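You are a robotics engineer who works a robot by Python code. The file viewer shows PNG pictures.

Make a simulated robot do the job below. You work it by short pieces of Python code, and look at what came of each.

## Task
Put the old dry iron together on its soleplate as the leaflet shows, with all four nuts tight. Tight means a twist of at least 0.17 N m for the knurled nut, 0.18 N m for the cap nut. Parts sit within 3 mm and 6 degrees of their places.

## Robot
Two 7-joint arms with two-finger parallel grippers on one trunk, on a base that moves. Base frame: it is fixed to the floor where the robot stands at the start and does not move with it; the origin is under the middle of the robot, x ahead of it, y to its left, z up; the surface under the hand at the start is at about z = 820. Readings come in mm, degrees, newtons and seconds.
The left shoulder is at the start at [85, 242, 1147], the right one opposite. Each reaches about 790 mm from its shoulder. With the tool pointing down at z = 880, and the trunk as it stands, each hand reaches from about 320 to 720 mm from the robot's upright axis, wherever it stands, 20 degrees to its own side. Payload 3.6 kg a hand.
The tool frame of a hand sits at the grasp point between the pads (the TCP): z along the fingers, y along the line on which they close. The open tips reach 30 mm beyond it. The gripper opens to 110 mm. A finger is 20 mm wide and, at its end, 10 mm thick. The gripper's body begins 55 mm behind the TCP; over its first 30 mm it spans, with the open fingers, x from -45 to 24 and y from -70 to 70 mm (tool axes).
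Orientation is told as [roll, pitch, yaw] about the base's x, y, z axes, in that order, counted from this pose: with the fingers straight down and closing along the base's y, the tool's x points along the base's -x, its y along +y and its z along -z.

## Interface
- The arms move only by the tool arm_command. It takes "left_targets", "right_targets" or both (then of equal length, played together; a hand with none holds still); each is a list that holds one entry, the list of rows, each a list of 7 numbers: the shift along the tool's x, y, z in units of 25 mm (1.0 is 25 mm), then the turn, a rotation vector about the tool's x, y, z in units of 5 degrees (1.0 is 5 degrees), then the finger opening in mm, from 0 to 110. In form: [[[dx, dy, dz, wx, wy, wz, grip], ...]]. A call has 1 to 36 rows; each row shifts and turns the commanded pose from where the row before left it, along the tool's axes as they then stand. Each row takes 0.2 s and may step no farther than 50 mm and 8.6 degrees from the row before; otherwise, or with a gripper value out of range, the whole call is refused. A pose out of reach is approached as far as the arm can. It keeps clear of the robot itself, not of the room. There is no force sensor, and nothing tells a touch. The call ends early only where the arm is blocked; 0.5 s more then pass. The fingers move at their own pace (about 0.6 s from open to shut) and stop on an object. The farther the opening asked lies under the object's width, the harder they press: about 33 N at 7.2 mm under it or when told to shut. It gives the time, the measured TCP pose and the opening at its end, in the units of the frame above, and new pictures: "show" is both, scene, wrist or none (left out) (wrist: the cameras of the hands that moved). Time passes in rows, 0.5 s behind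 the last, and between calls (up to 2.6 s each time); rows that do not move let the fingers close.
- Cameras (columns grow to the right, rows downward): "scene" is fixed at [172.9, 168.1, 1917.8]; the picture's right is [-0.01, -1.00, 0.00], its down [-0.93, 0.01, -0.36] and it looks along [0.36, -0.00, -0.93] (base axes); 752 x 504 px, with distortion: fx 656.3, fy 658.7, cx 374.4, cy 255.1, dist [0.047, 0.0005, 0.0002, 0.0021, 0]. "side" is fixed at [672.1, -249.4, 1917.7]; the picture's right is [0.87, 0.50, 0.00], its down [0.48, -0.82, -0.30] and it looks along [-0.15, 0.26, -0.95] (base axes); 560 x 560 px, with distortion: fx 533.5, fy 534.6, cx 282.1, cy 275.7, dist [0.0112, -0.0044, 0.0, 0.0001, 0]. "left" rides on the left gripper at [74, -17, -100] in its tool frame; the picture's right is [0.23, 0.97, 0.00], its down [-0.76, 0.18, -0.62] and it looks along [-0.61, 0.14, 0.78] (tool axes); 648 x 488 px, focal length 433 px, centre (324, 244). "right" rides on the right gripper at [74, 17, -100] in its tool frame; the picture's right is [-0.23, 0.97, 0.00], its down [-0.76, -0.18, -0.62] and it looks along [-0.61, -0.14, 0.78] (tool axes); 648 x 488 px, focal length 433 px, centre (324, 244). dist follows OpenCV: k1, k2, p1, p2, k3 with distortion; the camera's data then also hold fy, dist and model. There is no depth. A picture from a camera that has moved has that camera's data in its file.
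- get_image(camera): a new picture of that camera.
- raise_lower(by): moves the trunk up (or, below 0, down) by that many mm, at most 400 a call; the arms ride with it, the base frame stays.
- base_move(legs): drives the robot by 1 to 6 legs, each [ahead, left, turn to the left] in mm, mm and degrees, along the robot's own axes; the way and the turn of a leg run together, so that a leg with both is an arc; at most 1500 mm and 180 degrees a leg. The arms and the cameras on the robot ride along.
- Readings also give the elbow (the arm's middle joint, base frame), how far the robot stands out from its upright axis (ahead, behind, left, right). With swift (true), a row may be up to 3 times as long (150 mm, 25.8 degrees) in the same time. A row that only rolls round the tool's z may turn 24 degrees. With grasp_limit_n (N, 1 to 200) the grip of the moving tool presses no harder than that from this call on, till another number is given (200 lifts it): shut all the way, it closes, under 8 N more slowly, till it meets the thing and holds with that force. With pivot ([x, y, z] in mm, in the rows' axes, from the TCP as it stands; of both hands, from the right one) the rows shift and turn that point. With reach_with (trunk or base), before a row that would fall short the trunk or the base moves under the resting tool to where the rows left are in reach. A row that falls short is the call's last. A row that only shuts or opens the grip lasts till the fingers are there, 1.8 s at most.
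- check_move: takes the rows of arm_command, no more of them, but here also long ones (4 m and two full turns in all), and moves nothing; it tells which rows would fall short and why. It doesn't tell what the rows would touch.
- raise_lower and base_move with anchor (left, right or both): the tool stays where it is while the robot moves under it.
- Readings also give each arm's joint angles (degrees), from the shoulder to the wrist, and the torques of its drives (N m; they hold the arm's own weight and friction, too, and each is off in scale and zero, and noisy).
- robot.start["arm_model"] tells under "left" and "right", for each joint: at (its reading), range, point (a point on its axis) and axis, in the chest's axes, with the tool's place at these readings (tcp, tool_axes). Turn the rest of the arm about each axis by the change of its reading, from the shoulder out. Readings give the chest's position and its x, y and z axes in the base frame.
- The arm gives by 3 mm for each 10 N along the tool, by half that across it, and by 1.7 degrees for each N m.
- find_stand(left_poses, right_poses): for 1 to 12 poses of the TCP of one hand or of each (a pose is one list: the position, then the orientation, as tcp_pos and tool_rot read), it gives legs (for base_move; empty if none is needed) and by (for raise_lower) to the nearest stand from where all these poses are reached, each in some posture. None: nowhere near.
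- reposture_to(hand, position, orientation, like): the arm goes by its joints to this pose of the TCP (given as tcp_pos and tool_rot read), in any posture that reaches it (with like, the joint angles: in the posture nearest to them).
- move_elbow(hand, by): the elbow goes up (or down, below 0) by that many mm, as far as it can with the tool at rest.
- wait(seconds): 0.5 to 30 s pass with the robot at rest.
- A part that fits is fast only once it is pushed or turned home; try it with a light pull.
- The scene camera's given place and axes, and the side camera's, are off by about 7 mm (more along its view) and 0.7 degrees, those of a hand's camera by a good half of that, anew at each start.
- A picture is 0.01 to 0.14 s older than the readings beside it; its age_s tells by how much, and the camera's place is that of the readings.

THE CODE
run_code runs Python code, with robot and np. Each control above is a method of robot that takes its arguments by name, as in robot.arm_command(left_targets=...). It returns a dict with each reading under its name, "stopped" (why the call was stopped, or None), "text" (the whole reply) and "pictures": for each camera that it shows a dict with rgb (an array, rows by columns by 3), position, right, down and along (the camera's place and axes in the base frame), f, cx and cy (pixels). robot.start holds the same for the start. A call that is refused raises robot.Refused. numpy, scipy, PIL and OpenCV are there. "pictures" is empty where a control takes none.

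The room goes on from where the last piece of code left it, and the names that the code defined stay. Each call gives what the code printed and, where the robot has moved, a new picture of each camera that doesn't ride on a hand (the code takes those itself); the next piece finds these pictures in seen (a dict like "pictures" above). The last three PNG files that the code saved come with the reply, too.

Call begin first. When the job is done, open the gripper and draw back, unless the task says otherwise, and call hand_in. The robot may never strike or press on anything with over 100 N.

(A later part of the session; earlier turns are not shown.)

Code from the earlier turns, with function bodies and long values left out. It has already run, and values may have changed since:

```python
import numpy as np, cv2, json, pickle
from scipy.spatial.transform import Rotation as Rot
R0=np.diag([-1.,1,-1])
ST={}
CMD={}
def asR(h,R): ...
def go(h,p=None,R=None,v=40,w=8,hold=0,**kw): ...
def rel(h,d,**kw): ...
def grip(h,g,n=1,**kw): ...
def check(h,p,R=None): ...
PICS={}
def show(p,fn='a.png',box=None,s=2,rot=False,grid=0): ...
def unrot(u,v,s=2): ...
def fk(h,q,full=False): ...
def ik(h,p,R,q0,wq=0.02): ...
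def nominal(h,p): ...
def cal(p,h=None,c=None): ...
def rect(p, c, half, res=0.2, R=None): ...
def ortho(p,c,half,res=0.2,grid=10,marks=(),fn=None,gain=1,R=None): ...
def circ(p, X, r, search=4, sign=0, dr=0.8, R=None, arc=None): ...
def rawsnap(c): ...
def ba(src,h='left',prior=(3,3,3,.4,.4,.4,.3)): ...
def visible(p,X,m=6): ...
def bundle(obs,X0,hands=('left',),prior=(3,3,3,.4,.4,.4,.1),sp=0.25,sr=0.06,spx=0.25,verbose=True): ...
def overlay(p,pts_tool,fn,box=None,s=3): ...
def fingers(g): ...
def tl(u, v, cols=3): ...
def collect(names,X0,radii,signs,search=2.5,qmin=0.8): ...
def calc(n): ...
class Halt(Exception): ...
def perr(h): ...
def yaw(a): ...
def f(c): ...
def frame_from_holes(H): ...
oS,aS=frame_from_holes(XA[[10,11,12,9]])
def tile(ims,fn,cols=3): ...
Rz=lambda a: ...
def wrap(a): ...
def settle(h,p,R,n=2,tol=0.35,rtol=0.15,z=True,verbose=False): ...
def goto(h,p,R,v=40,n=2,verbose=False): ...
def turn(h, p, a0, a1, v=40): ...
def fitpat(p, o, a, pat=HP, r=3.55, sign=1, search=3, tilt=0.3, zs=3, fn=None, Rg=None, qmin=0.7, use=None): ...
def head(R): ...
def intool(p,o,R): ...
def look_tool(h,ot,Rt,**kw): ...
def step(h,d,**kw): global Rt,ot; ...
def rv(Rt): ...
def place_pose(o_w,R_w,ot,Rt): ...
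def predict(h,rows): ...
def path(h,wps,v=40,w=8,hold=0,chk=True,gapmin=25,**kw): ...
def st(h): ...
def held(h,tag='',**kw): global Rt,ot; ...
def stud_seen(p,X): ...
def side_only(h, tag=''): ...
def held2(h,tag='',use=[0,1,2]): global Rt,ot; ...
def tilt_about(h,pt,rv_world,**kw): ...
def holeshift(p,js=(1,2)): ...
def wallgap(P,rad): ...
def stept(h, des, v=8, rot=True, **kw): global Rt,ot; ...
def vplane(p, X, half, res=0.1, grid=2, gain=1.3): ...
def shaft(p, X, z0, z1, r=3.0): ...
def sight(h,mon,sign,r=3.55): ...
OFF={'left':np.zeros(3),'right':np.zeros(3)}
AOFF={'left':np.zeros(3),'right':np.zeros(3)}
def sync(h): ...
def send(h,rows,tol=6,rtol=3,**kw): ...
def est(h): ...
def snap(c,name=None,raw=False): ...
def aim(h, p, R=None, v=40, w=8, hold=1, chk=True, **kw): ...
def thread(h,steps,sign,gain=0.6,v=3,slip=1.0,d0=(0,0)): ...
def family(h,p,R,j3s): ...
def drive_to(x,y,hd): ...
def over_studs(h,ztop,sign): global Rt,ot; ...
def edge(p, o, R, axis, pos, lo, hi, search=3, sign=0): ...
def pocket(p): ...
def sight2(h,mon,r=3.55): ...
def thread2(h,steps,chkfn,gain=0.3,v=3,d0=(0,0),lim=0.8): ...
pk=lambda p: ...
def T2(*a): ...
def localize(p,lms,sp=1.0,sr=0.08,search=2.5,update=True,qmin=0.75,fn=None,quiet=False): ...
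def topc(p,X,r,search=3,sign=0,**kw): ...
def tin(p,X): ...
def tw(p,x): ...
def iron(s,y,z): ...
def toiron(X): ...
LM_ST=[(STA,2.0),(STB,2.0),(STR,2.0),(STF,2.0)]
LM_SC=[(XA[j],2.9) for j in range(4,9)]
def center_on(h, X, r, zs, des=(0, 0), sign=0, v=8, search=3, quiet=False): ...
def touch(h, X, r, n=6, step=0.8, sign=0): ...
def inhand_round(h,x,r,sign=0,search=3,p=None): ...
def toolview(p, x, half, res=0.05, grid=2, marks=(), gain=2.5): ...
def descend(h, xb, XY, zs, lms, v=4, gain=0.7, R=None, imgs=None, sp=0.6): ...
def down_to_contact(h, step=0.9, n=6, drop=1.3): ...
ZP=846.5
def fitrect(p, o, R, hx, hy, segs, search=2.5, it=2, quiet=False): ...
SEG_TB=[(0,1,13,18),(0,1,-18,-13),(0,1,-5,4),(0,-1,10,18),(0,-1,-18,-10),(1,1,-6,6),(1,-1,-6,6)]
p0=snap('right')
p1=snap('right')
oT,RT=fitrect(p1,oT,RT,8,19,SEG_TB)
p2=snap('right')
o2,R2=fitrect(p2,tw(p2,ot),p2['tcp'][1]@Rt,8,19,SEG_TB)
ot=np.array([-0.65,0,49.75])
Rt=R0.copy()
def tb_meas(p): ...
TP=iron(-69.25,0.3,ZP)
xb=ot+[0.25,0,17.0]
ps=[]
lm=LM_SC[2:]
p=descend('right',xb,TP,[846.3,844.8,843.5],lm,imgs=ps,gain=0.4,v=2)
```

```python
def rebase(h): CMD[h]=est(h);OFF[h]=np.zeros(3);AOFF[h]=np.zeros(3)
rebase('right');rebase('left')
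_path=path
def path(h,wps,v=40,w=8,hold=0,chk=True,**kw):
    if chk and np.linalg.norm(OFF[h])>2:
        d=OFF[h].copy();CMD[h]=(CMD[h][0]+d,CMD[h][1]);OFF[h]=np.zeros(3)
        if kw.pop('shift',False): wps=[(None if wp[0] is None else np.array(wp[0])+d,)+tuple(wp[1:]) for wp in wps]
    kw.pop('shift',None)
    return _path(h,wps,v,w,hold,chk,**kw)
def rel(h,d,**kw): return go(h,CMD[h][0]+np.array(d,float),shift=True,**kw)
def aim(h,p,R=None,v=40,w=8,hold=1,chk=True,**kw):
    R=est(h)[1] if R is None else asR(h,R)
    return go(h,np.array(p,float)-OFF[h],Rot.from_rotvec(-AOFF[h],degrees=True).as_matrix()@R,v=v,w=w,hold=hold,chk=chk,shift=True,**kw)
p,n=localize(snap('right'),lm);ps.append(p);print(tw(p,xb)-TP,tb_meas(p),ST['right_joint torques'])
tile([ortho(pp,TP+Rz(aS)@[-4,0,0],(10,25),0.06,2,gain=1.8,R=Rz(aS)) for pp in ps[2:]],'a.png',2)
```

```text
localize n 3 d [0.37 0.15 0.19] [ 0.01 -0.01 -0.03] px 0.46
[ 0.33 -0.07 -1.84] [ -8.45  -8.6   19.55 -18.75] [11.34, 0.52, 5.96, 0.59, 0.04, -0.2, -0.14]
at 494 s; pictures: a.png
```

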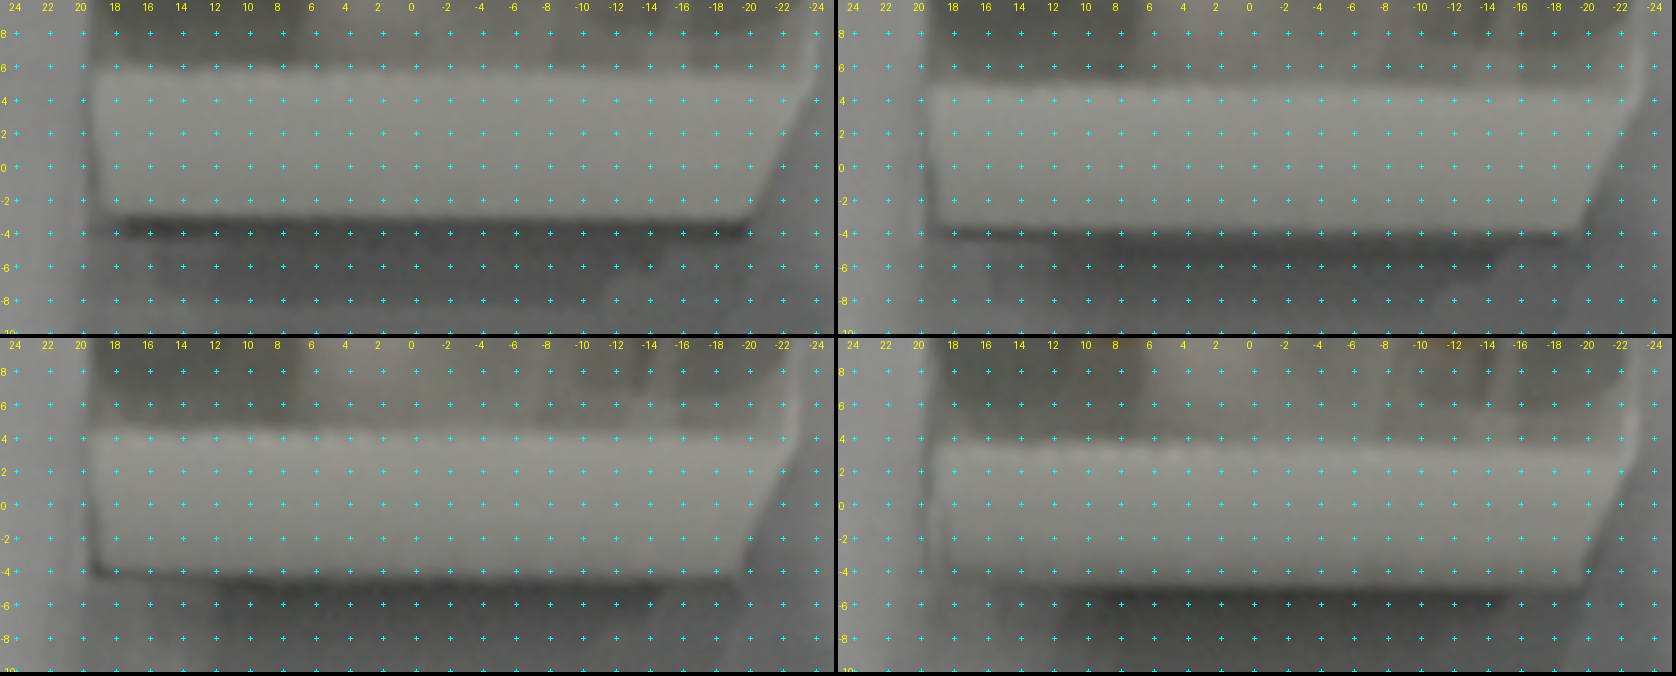

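```python
ps=[]
for i in range(4):
    rel('right',[0,0.05,-0.9],hold=1,chk=False);p,n=localize(snap('right'),lm,quiet=True,update=False);ps.append(p)
    print(CMD['right'][0][2],tw(p,xb)-TP,tb_meas(p),ST['right_joint torques'][:4])
    if ST['right_joint torques'][0]<10.2: break
tile([ortho(pp,TP+Rz(aS)@[-4,0,0],(10,25),0.06,2,gain=1.8,R=Rz(aS)) for pp in ps],'a.png',2)
```

```text
910.3206745793717 [ 0.31  0.31 -2.28] [ -8.45  -8.6   19.45 -18.7 ] [11.22, 0.57, 5.25, 0.53]
909.4206745793717 [ 0.1   0.41 -3.38] [ -8.1   -8.25  19.25 -18.75] [11.79, 0.88, 5.33, 0.67]
908.5206745793718 [ 0.6   0.45 -4.09] [ -7.85  -8.    18.95 -18.75] [12.02, 0.48, 5.3, 1.0]
907.6206745793718 [ 0.63  0.53 -5.19] [ -7.4  -7.6  19.  -18.7] [11.48, 0.09, 6.45, 0.26]
at 496 s; pictures: scene, side, a.png
```

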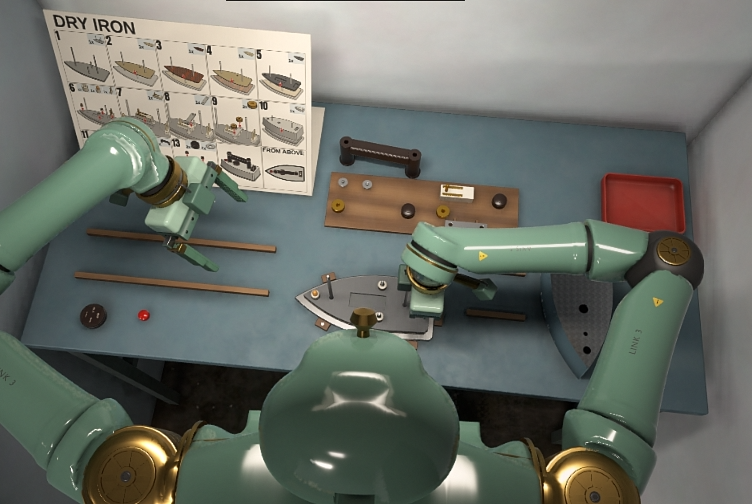

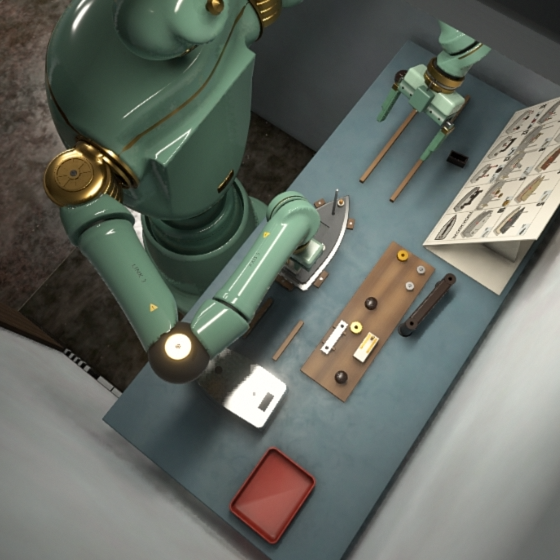

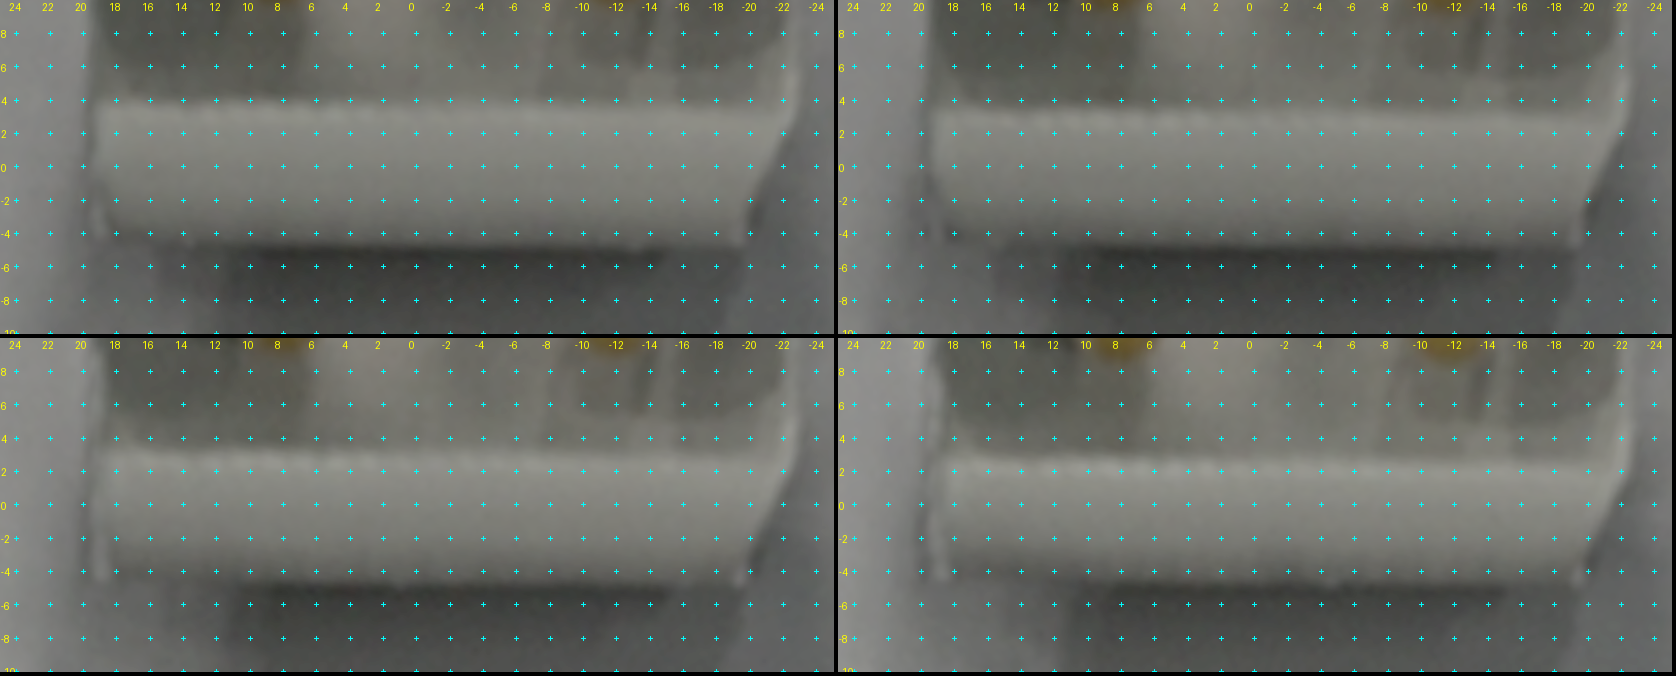

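```python
for i in range(4):
    rel('right',[0,0,-0.8],hold=1,chk=False);p,n=localize(snap('right'),lm,quiet=True,update=False)
    print(CMD['right'][0][2],tw(p,xb)-TP,tb_meas(p),ST['right_joint torques'][:4])
    if ST['right_joint torques'][0]<10.6: break
grip('right',36,2);p=snap('right');print(tb_meas(p))
rel('right',[0,0,110],v=15,hold=1)
p,n=localize(snap('right'),LM_ST+LM_SC,sp=1.5,search=4);show(p,'a.png',s=1.5)
q=snap('left');show(q,'b.png',box=(180,40,400,340),s=3,rot=True)
```

```text
906.8206745793718 [ 0.26  0.58 -5.9 ] [ -7.15  -7.35  19.6  -19.5 ] [12.11, 0.7, 6.15, 0.82]
906.0206745793719 [ 0.69  0.65 -6.44] [ -7.    -7.15  19.   -19.5 ] [11.98, 0.47, 5.61, 1.38]
905.2206745793719 [ 0.47  0.76 -6.58] [ -6.95  -7.1   18.95 -19.5 ] [11.89, 0.65, 5.3, 0.81]
904.420674579372 [ 0.45  0.79 -6.67] [ -7.    -7.2   18.95 -19.5 ] [11.68, 0.16, 4.16, 0.49]
[ -8.9   -6.65  18.8  -19.85]
 localize n 4 d [-1.12  0.58 -0.47] [0.02 0.04 0.01] px 0.23
at 501 s; pictures: scene, side, a.png, b.png
```

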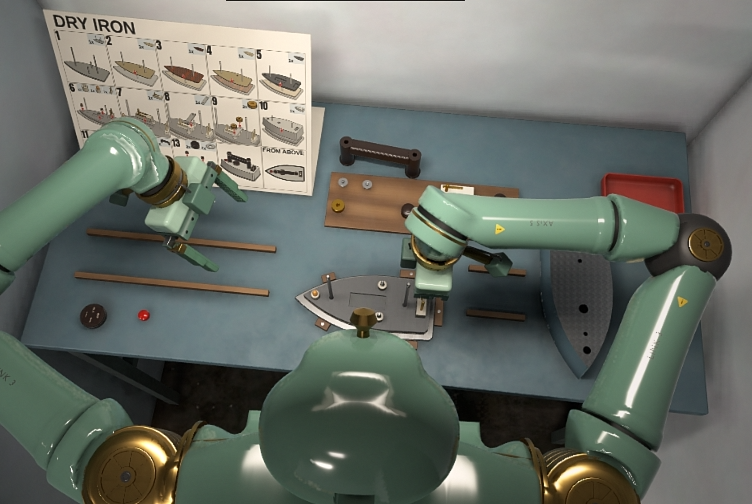

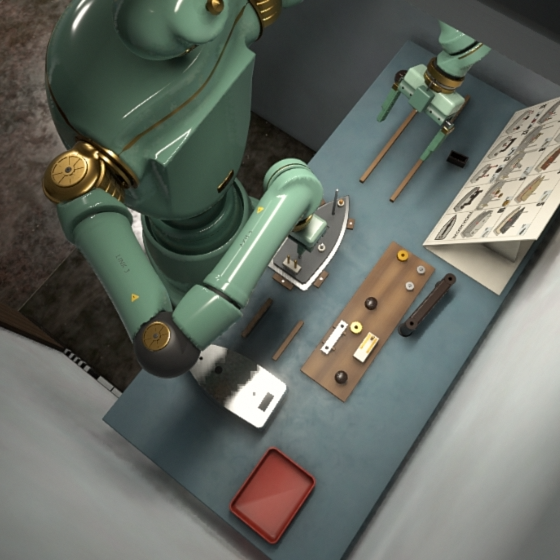

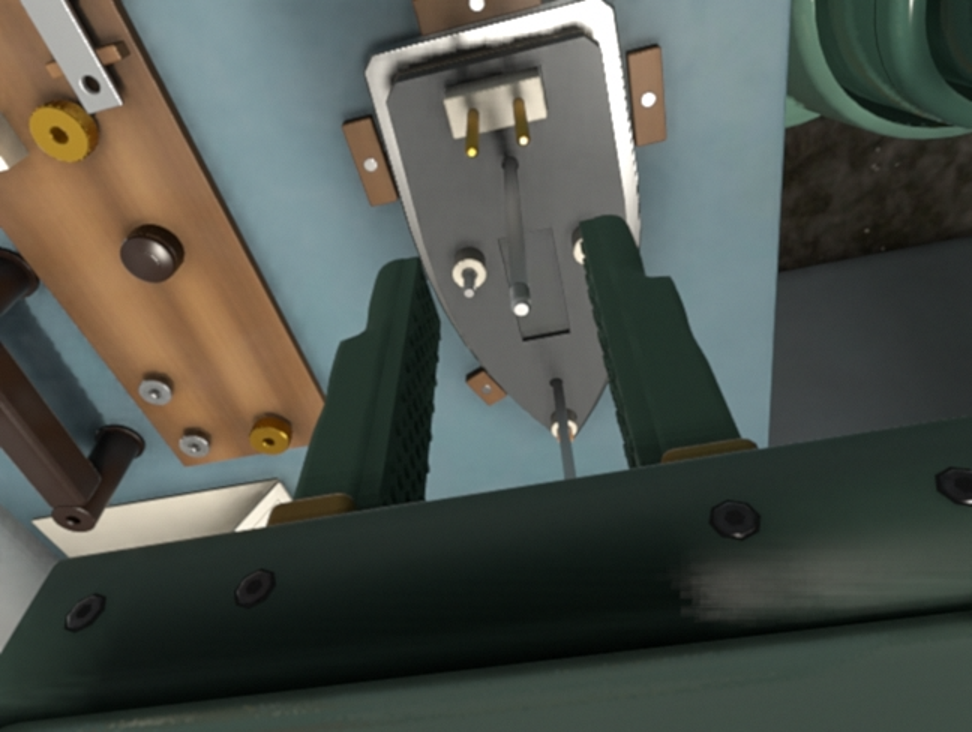

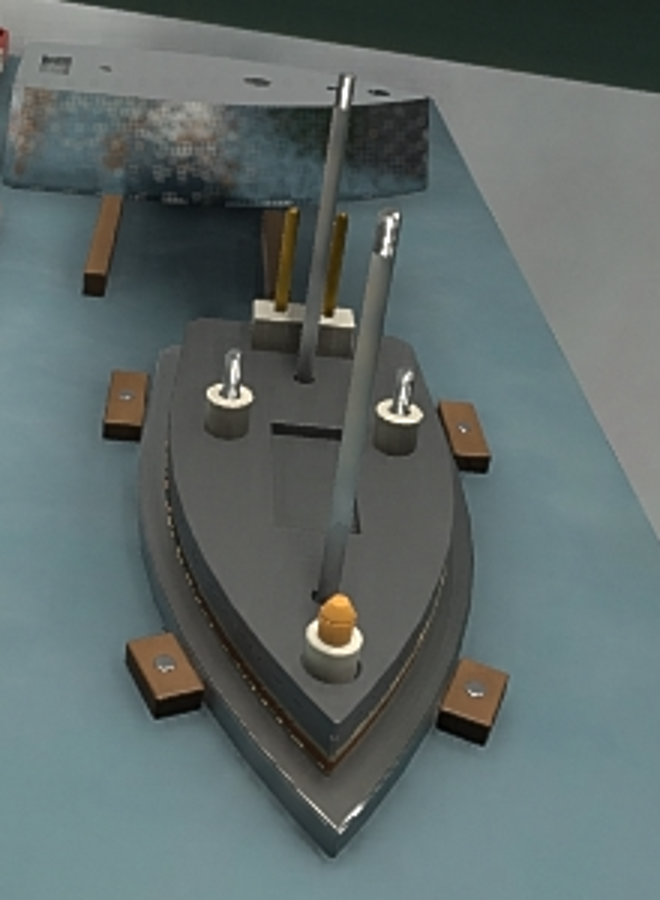

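```python
import inspect
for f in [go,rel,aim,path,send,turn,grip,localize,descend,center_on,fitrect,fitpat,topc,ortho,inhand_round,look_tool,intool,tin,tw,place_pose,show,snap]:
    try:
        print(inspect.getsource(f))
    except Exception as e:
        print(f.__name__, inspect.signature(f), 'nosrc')
p=snap('scene'); show(p,'a.png',s=2)
p=snap('side'); show(p,'b.png',s=2)
```

```text
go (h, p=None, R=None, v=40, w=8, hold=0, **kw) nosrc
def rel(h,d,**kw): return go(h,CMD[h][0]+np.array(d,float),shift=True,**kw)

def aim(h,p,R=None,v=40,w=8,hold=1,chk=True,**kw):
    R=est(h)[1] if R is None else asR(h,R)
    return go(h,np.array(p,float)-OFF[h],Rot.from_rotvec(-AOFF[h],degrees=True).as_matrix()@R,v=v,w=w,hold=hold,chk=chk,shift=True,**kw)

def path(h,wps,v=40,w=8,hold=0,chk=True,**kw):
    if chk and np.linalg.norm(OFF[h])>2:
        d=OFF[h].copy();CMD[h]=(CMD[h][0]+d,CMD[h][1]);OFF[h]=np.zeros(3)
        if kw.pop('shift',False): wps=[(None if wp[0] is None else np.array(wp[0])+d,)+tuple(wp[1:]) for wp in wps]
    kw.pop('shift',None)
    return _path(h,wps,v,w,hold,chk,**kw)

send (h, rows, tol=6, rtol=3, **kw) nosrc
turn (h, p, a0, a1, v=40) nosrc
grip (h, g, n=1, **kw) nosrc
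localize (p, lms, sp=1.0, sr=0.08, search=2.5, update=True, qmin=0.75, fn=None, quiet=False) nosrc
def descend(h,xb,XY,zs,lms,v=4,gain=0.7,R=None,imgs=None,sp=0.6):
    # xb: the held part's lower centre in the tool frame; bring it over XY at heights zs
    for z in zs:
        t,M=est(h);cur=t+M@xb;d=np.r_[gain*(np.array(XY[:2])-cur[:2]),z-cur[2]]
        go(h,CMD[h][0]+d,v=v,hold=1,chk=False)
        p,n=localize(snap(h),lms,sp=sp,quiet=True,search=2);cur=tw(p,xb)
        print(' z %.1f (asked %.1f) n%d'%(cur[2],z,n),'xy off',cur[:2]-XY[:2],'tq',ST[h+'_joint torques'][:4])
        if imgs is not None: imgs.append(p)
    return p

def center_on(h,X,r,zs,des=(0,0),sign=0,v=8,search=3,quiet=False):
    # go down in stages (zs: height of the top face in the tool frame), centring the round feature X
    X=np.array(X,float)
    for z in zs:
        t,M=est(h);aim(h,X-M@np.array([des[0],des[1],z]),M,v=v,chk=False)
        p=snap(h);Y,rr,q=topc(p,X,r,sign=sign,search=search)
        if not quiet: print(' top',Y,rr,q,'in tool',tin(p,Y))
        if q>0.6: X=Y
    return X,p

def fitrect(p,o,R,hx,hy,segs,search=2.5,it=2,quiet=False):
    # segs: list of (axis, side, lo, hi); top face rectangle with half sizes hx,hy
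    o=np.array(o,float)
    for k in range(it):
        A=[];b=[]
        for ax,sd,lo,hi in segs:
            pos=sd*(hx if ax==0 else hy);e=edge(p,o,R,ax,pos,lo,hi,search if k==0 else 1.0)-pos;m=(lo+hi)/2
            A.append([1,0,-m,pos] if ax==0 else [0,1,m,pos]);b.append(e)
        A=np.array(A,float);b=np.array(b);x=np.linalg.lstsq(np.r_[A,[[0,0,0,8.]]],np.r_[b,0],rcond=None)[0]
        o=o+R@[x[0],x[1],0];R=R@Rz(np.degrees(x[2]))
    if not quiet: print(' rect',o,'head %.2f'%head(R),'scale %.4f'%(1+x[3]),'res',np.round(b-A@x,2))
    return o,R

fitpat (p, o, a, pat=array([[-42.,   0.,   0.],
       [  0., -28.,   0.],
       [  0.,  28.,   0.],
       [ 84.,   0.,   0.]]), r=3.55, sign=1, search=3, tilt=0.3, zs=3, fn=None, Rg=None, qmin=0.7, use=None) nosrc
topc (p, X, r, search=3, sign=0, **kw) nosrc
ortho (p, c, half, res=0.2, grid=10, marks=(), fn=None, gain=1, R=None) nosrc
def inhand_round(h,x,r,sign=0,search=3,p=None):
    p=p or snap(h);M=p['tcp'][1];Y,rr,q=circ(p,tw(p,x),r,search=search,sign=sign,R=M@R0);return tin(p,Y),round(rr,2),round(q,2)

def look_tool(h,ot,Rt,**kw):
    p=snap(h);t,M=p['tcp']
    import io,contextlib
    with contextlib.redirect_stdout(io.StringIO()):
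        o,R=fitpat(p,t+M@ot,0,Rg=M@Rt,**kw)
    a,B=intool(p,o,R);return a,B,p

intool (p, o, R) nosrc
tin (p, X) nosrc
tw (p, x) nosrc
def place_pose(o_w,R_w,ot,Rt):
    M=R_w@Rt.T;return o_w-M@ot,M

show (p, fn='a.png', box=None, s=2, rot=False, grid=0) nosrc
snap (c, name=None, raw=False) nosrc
at 501 s; pictures: a.png, b.png
```

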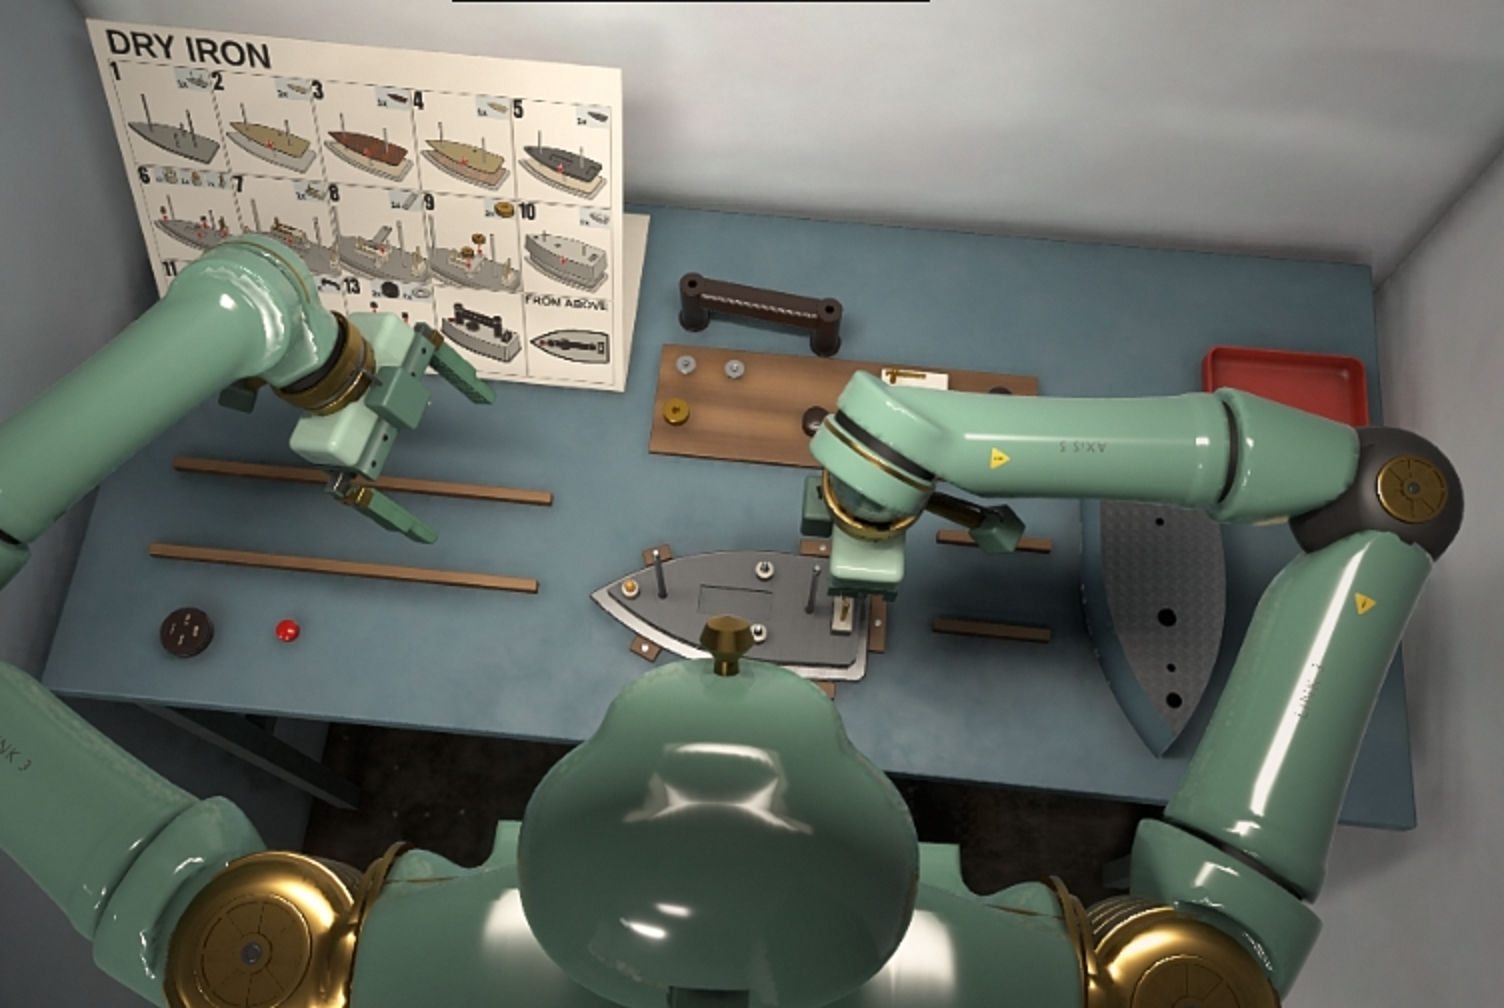

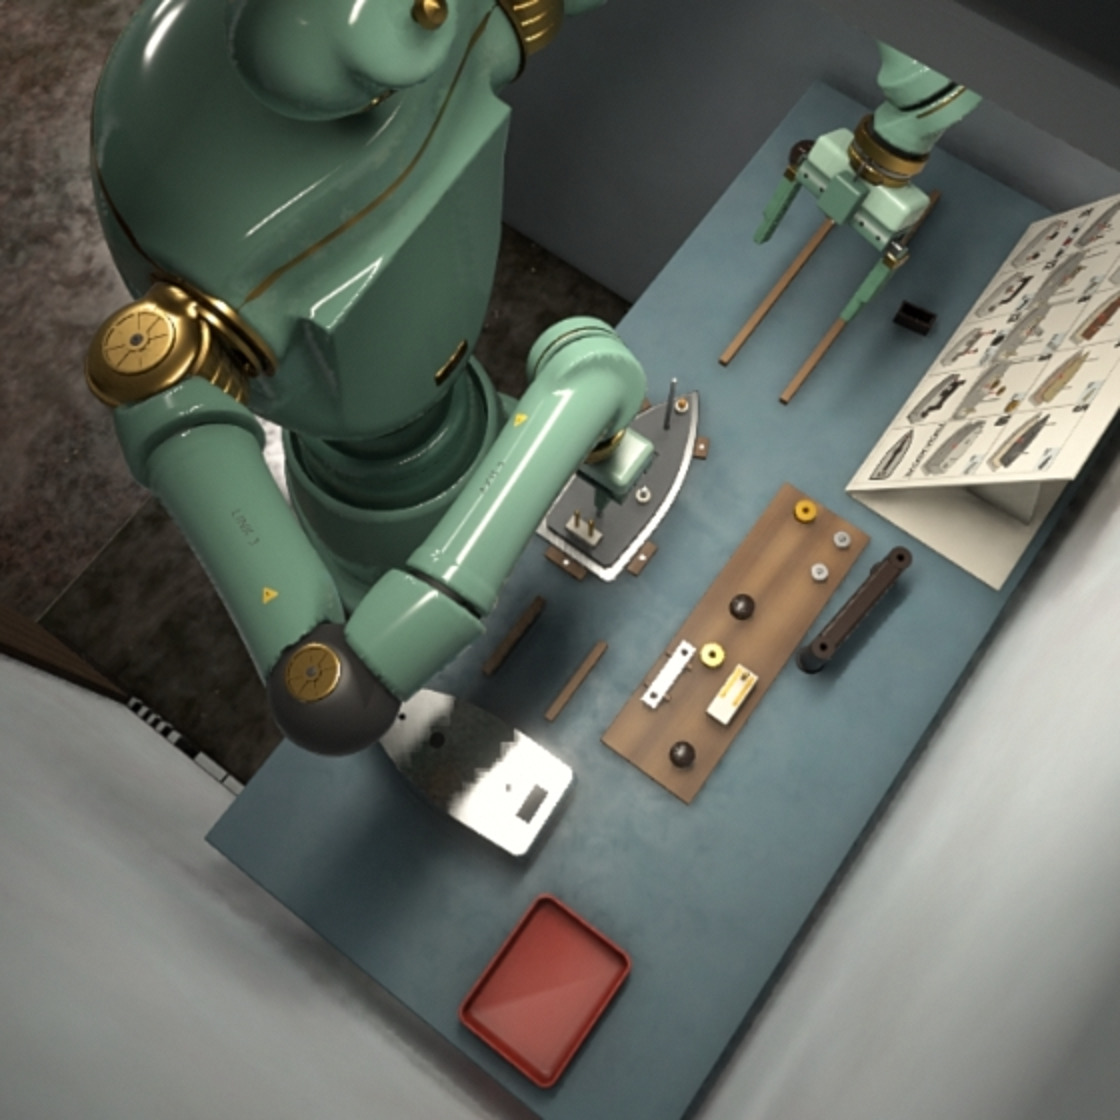

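```python
h='right'
print(st(h))
print(check(h,[712,-4,880],yaw(84)))
aim(h,[640,20,1014],yaw(84),v=40)
aim(h,[712,-4,925],yaw(84),v=30)
p=snap(h,'th0');show(p,'a.png',s=2)
ortho(p,[712,-4,844],45,res=0.1,fn='b.png')
st(h)
```

```text
right t 501.1 pos [496.4, 69.8, 1013.9] rot [0.0, 0.0, 83.8] open 36.0 cmd [ 495.75   70.43 1014.42] J [110, 30, -88, 122, -116, 112, 148] elbowgap 161
None
every row is in reach
right t 503.8 pos [711.5, -4.5, 926.2] rot [-0.1, 0.4, 83.9] open 36.0 cmd [711.54  -5.39 924.75] J [102, 22, -98, 68, -118, 101, 108] elbowgap 202
at 504 s; pictures: scene, side, a.png, b.png
```

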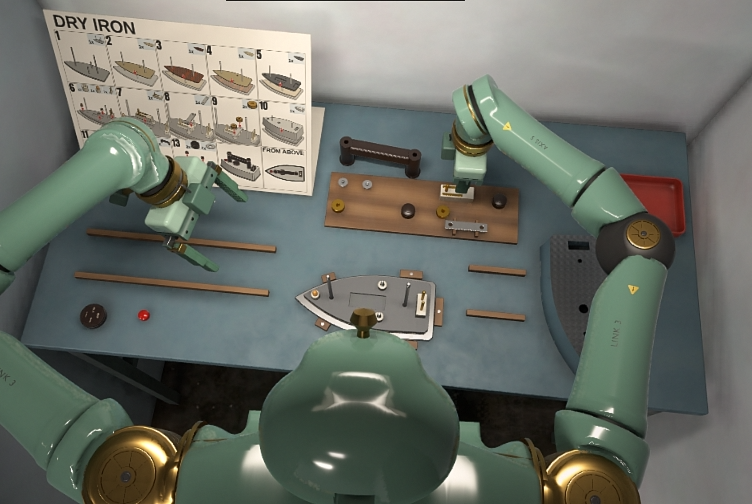

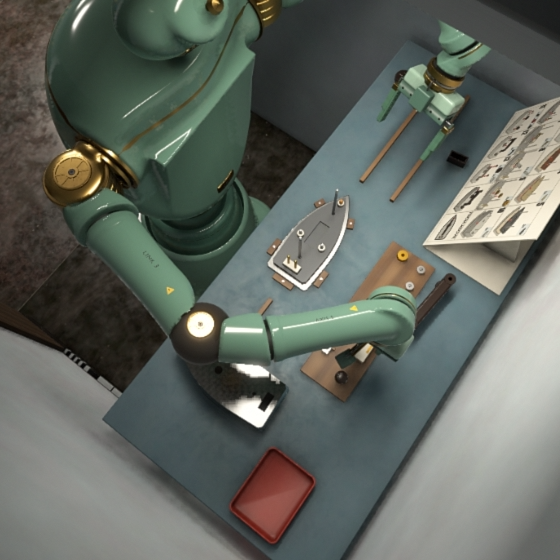

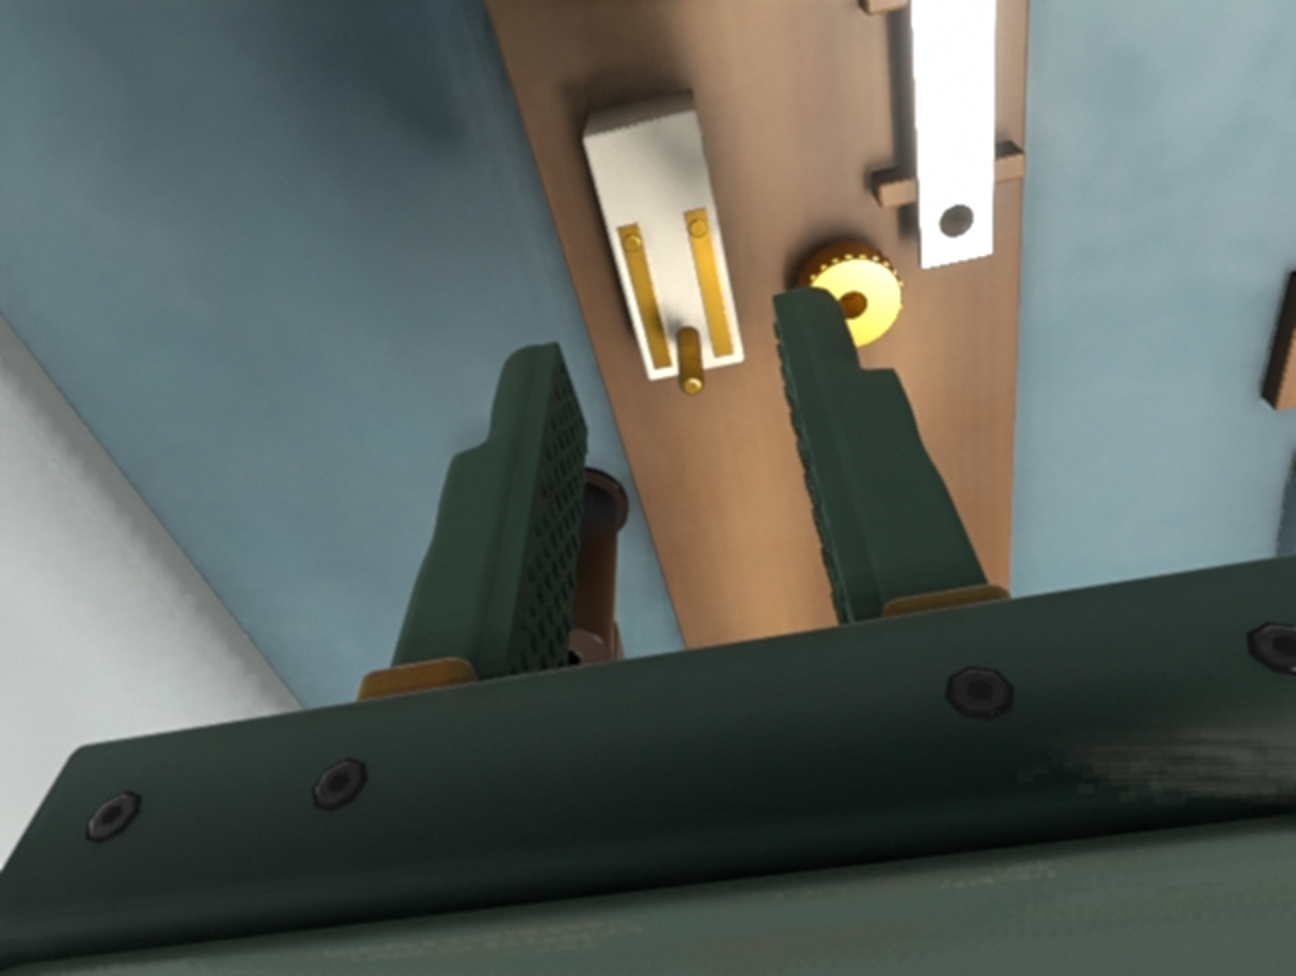

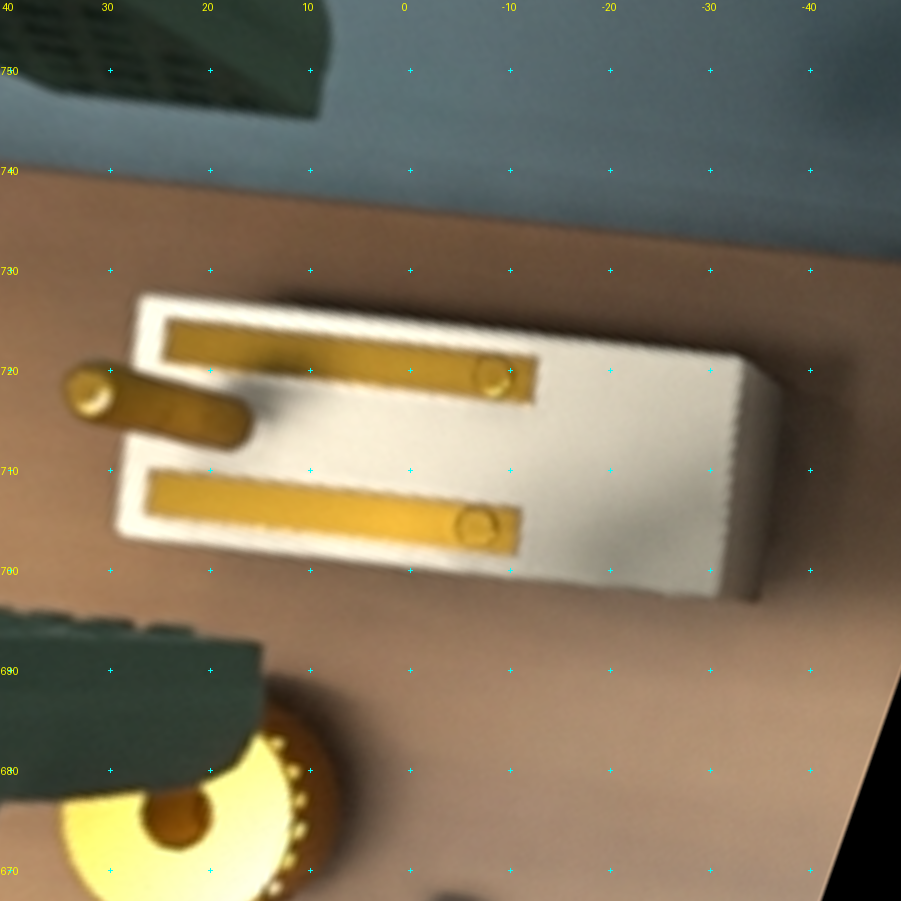

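```python
p=PICS['th0']
segs=[(0,1,-11,-4),(0,-1,-10,-2),(0,-1,2,10),(1,1,-28,-15),(1,1,-10,5),(1,1,15,28),(1,-1,-28,-15),(1,-1,-10,5),(1,-1,15,28),(0,1,4,11)]
for z in (843,844,844.3,845):
    o,R=fitrect(p,[712.3,-2,z],Rz(84),30,12,segs,search=2)
aim(h,[712.3,-2,895],yaw(84),v=20)
p=snap(h,'th1');show(p,'a.png',s=2)
for z in (843,844,844.3,845):
    o,R=fitrect(p,[712.3,-2,z],Rz(84),30,12,segs,search=2)
ortho(p,[712,-2,844.3],45,res=0.1,fn='b.png')
st(h)
```

```text
rect [712.53  -1.51 843.  ] head 84.28 scale 1.0151 res [-0.01  0.02 -0.06 -0.02  0.05 -0.1   0.04 -0.09  0.12  0.05]
 rect [712.41  -1.94 844.  ] head 84.21 scale 1.0102 res [ 0.02  0.   -0.04 -0.04  0.04 -0.07  0.06 -0.06  0.07  0.02]
 rect [712.39  -2.06 844.3 ] head 84.21 scale 1.0087 res [-0.01  0.03 -0.06 -0.05  0.07 -0.06  0.06 -0.07  0.05  0.04]
 rect [712.32  -2.35 845.  ] head 84.13 scale 1.0050 res [ 0.    0.05 -0.05 -0.01  0.04 -0.01  0.06 -0.09  0.01 -0.  ]
 rect [712.34  -1.9  843.  ] head 84.95 scale 1.0146 res [-0.01 -0.24 -0.01  0.35 -0.26 -0.66 -0.05 -0.41  1.04  0.26]
 rect [712.21  -2.39 844.  ] head 84.91 scale 1.0084 res [-0.02 -0.22  0.    0.33 -0.23 -0.63 -0.07 -0.38  0.97  0.24]
 rect [712.46  -2.58 844.3 ] head 83.90 scale 1.0107 res [-0.01  0.    0.01  0.17 -0.06 -0.04 -0.08 -0.1   0.12 -0.  ]
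 rect [712.37  -2.91 845.  ] head 83.88 scale 1.0062 res [-0.02  0.02  0.03  0.19 -0.04 -0.02 -0.12 -0.09  0.08 -0.02]
right t 504.6 pos [713.5, -1.5, 893.8] rot [0.0, -0.1, 83.8] open 36.0 cmd [712.22  -3.01 893.85] J [98, 21, -98, 67, -118, 97, 109] elbowgap 209
at 505 s; pictures: scene, side, a.png, b.png
```

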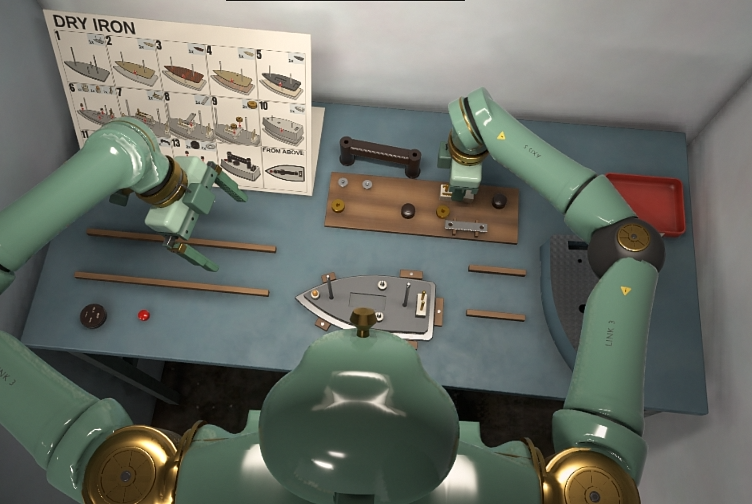

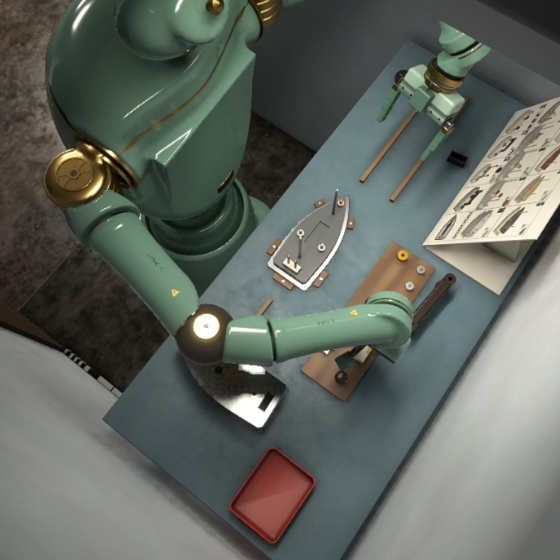

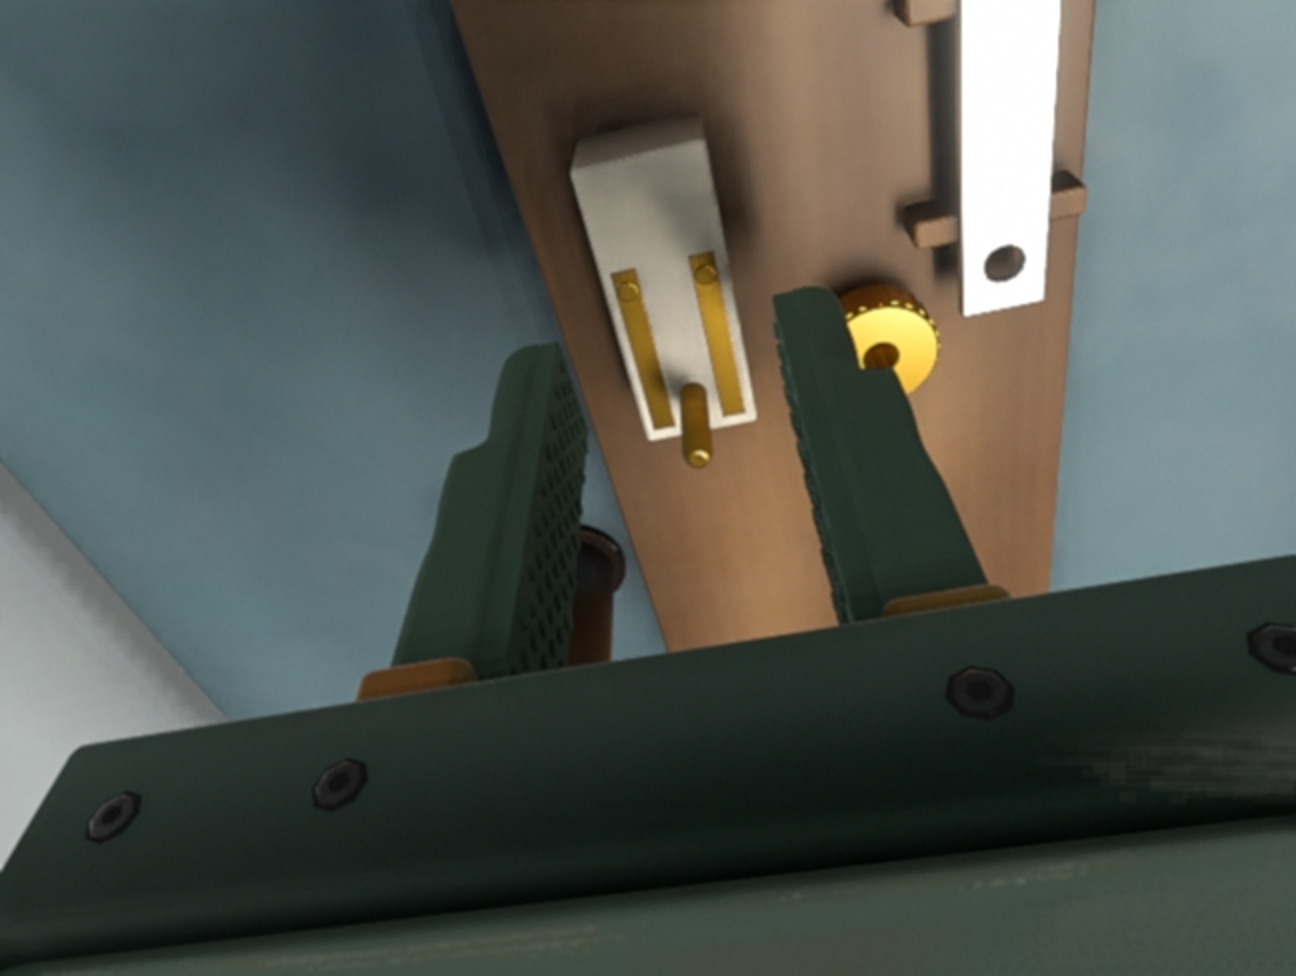

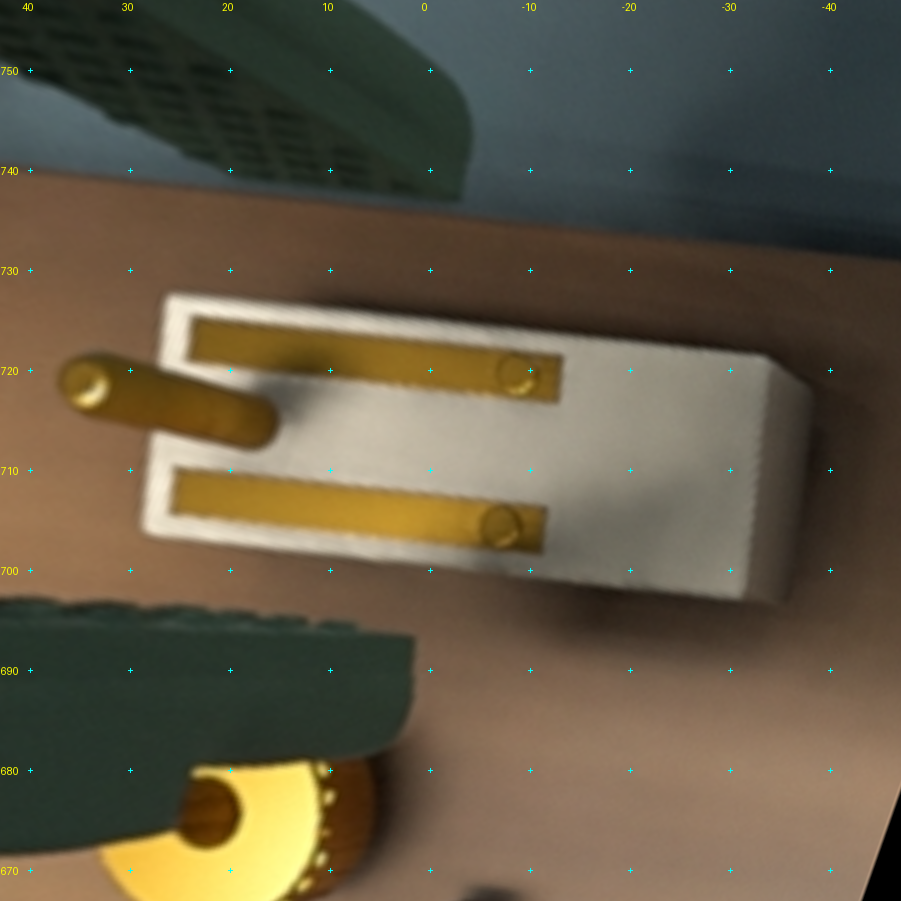

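```python
oT=np.array([712.4,-2.5,844.3]);RT=Rz(84.1)
grip(h,33)
G=oT+RT@[2,0,0]
aim(h,[G[0],G[1],879],yaw(84.1),v=10,chk=False)
p=snap(h);o,R=fitrect(p,oT,RT,30,12,segs,search=1.5);a,B=intool(p,o,R);print(a,rv(B@np.linalg.inv(R0.T@np.eye(3))) if 0 else '')
print('in tool',a)
t,M=p['tcp']
d=M@(a-np.array([2,0,a[2]]))
go(h,CMD[h][0]+np.r_[0.7*d[:2],864.5-t[2]],v=8,hold=1,chk=False)
p=snap(h);o,R=fitrect(p,oT,RT,30,12,[s for s in segs if s[3]<6 or s[0]==0],search=1.5);a,B=intool(p,o,R);print('in tool',a)
show(p,'a.png',s=2);st(h)
```

```text
rect [712.46  -2.23 844.3 ] head 85.00 scale 1.0112 res [ 0.01 -0.22  0.02  0.25  0.02 -0.75 -0.13 -0.36  0.97  0.19]
[ 1.53  0.44 34.22] 
in tool [ 1.53  0.44 34.22]
 rect [713.1  -2.4 844.3] head 83.77 scale 1.0147 res [-0.05 -0.01  0.1   0.1   0.14 -0.14 -0.1  -0.04]
in tool [ 1.67 -0.28 20.23]
right t 507.2 pos [713.4, -1.3, 864.6] rot [0.0, 0.0, 84.3] open 32.9 cmd [711.76  -1.37 864.32] J [95, 20, -98, 65, -119, 94, 109] elbowgap 214
at 507 s; pictures: scene, side, a.png
```

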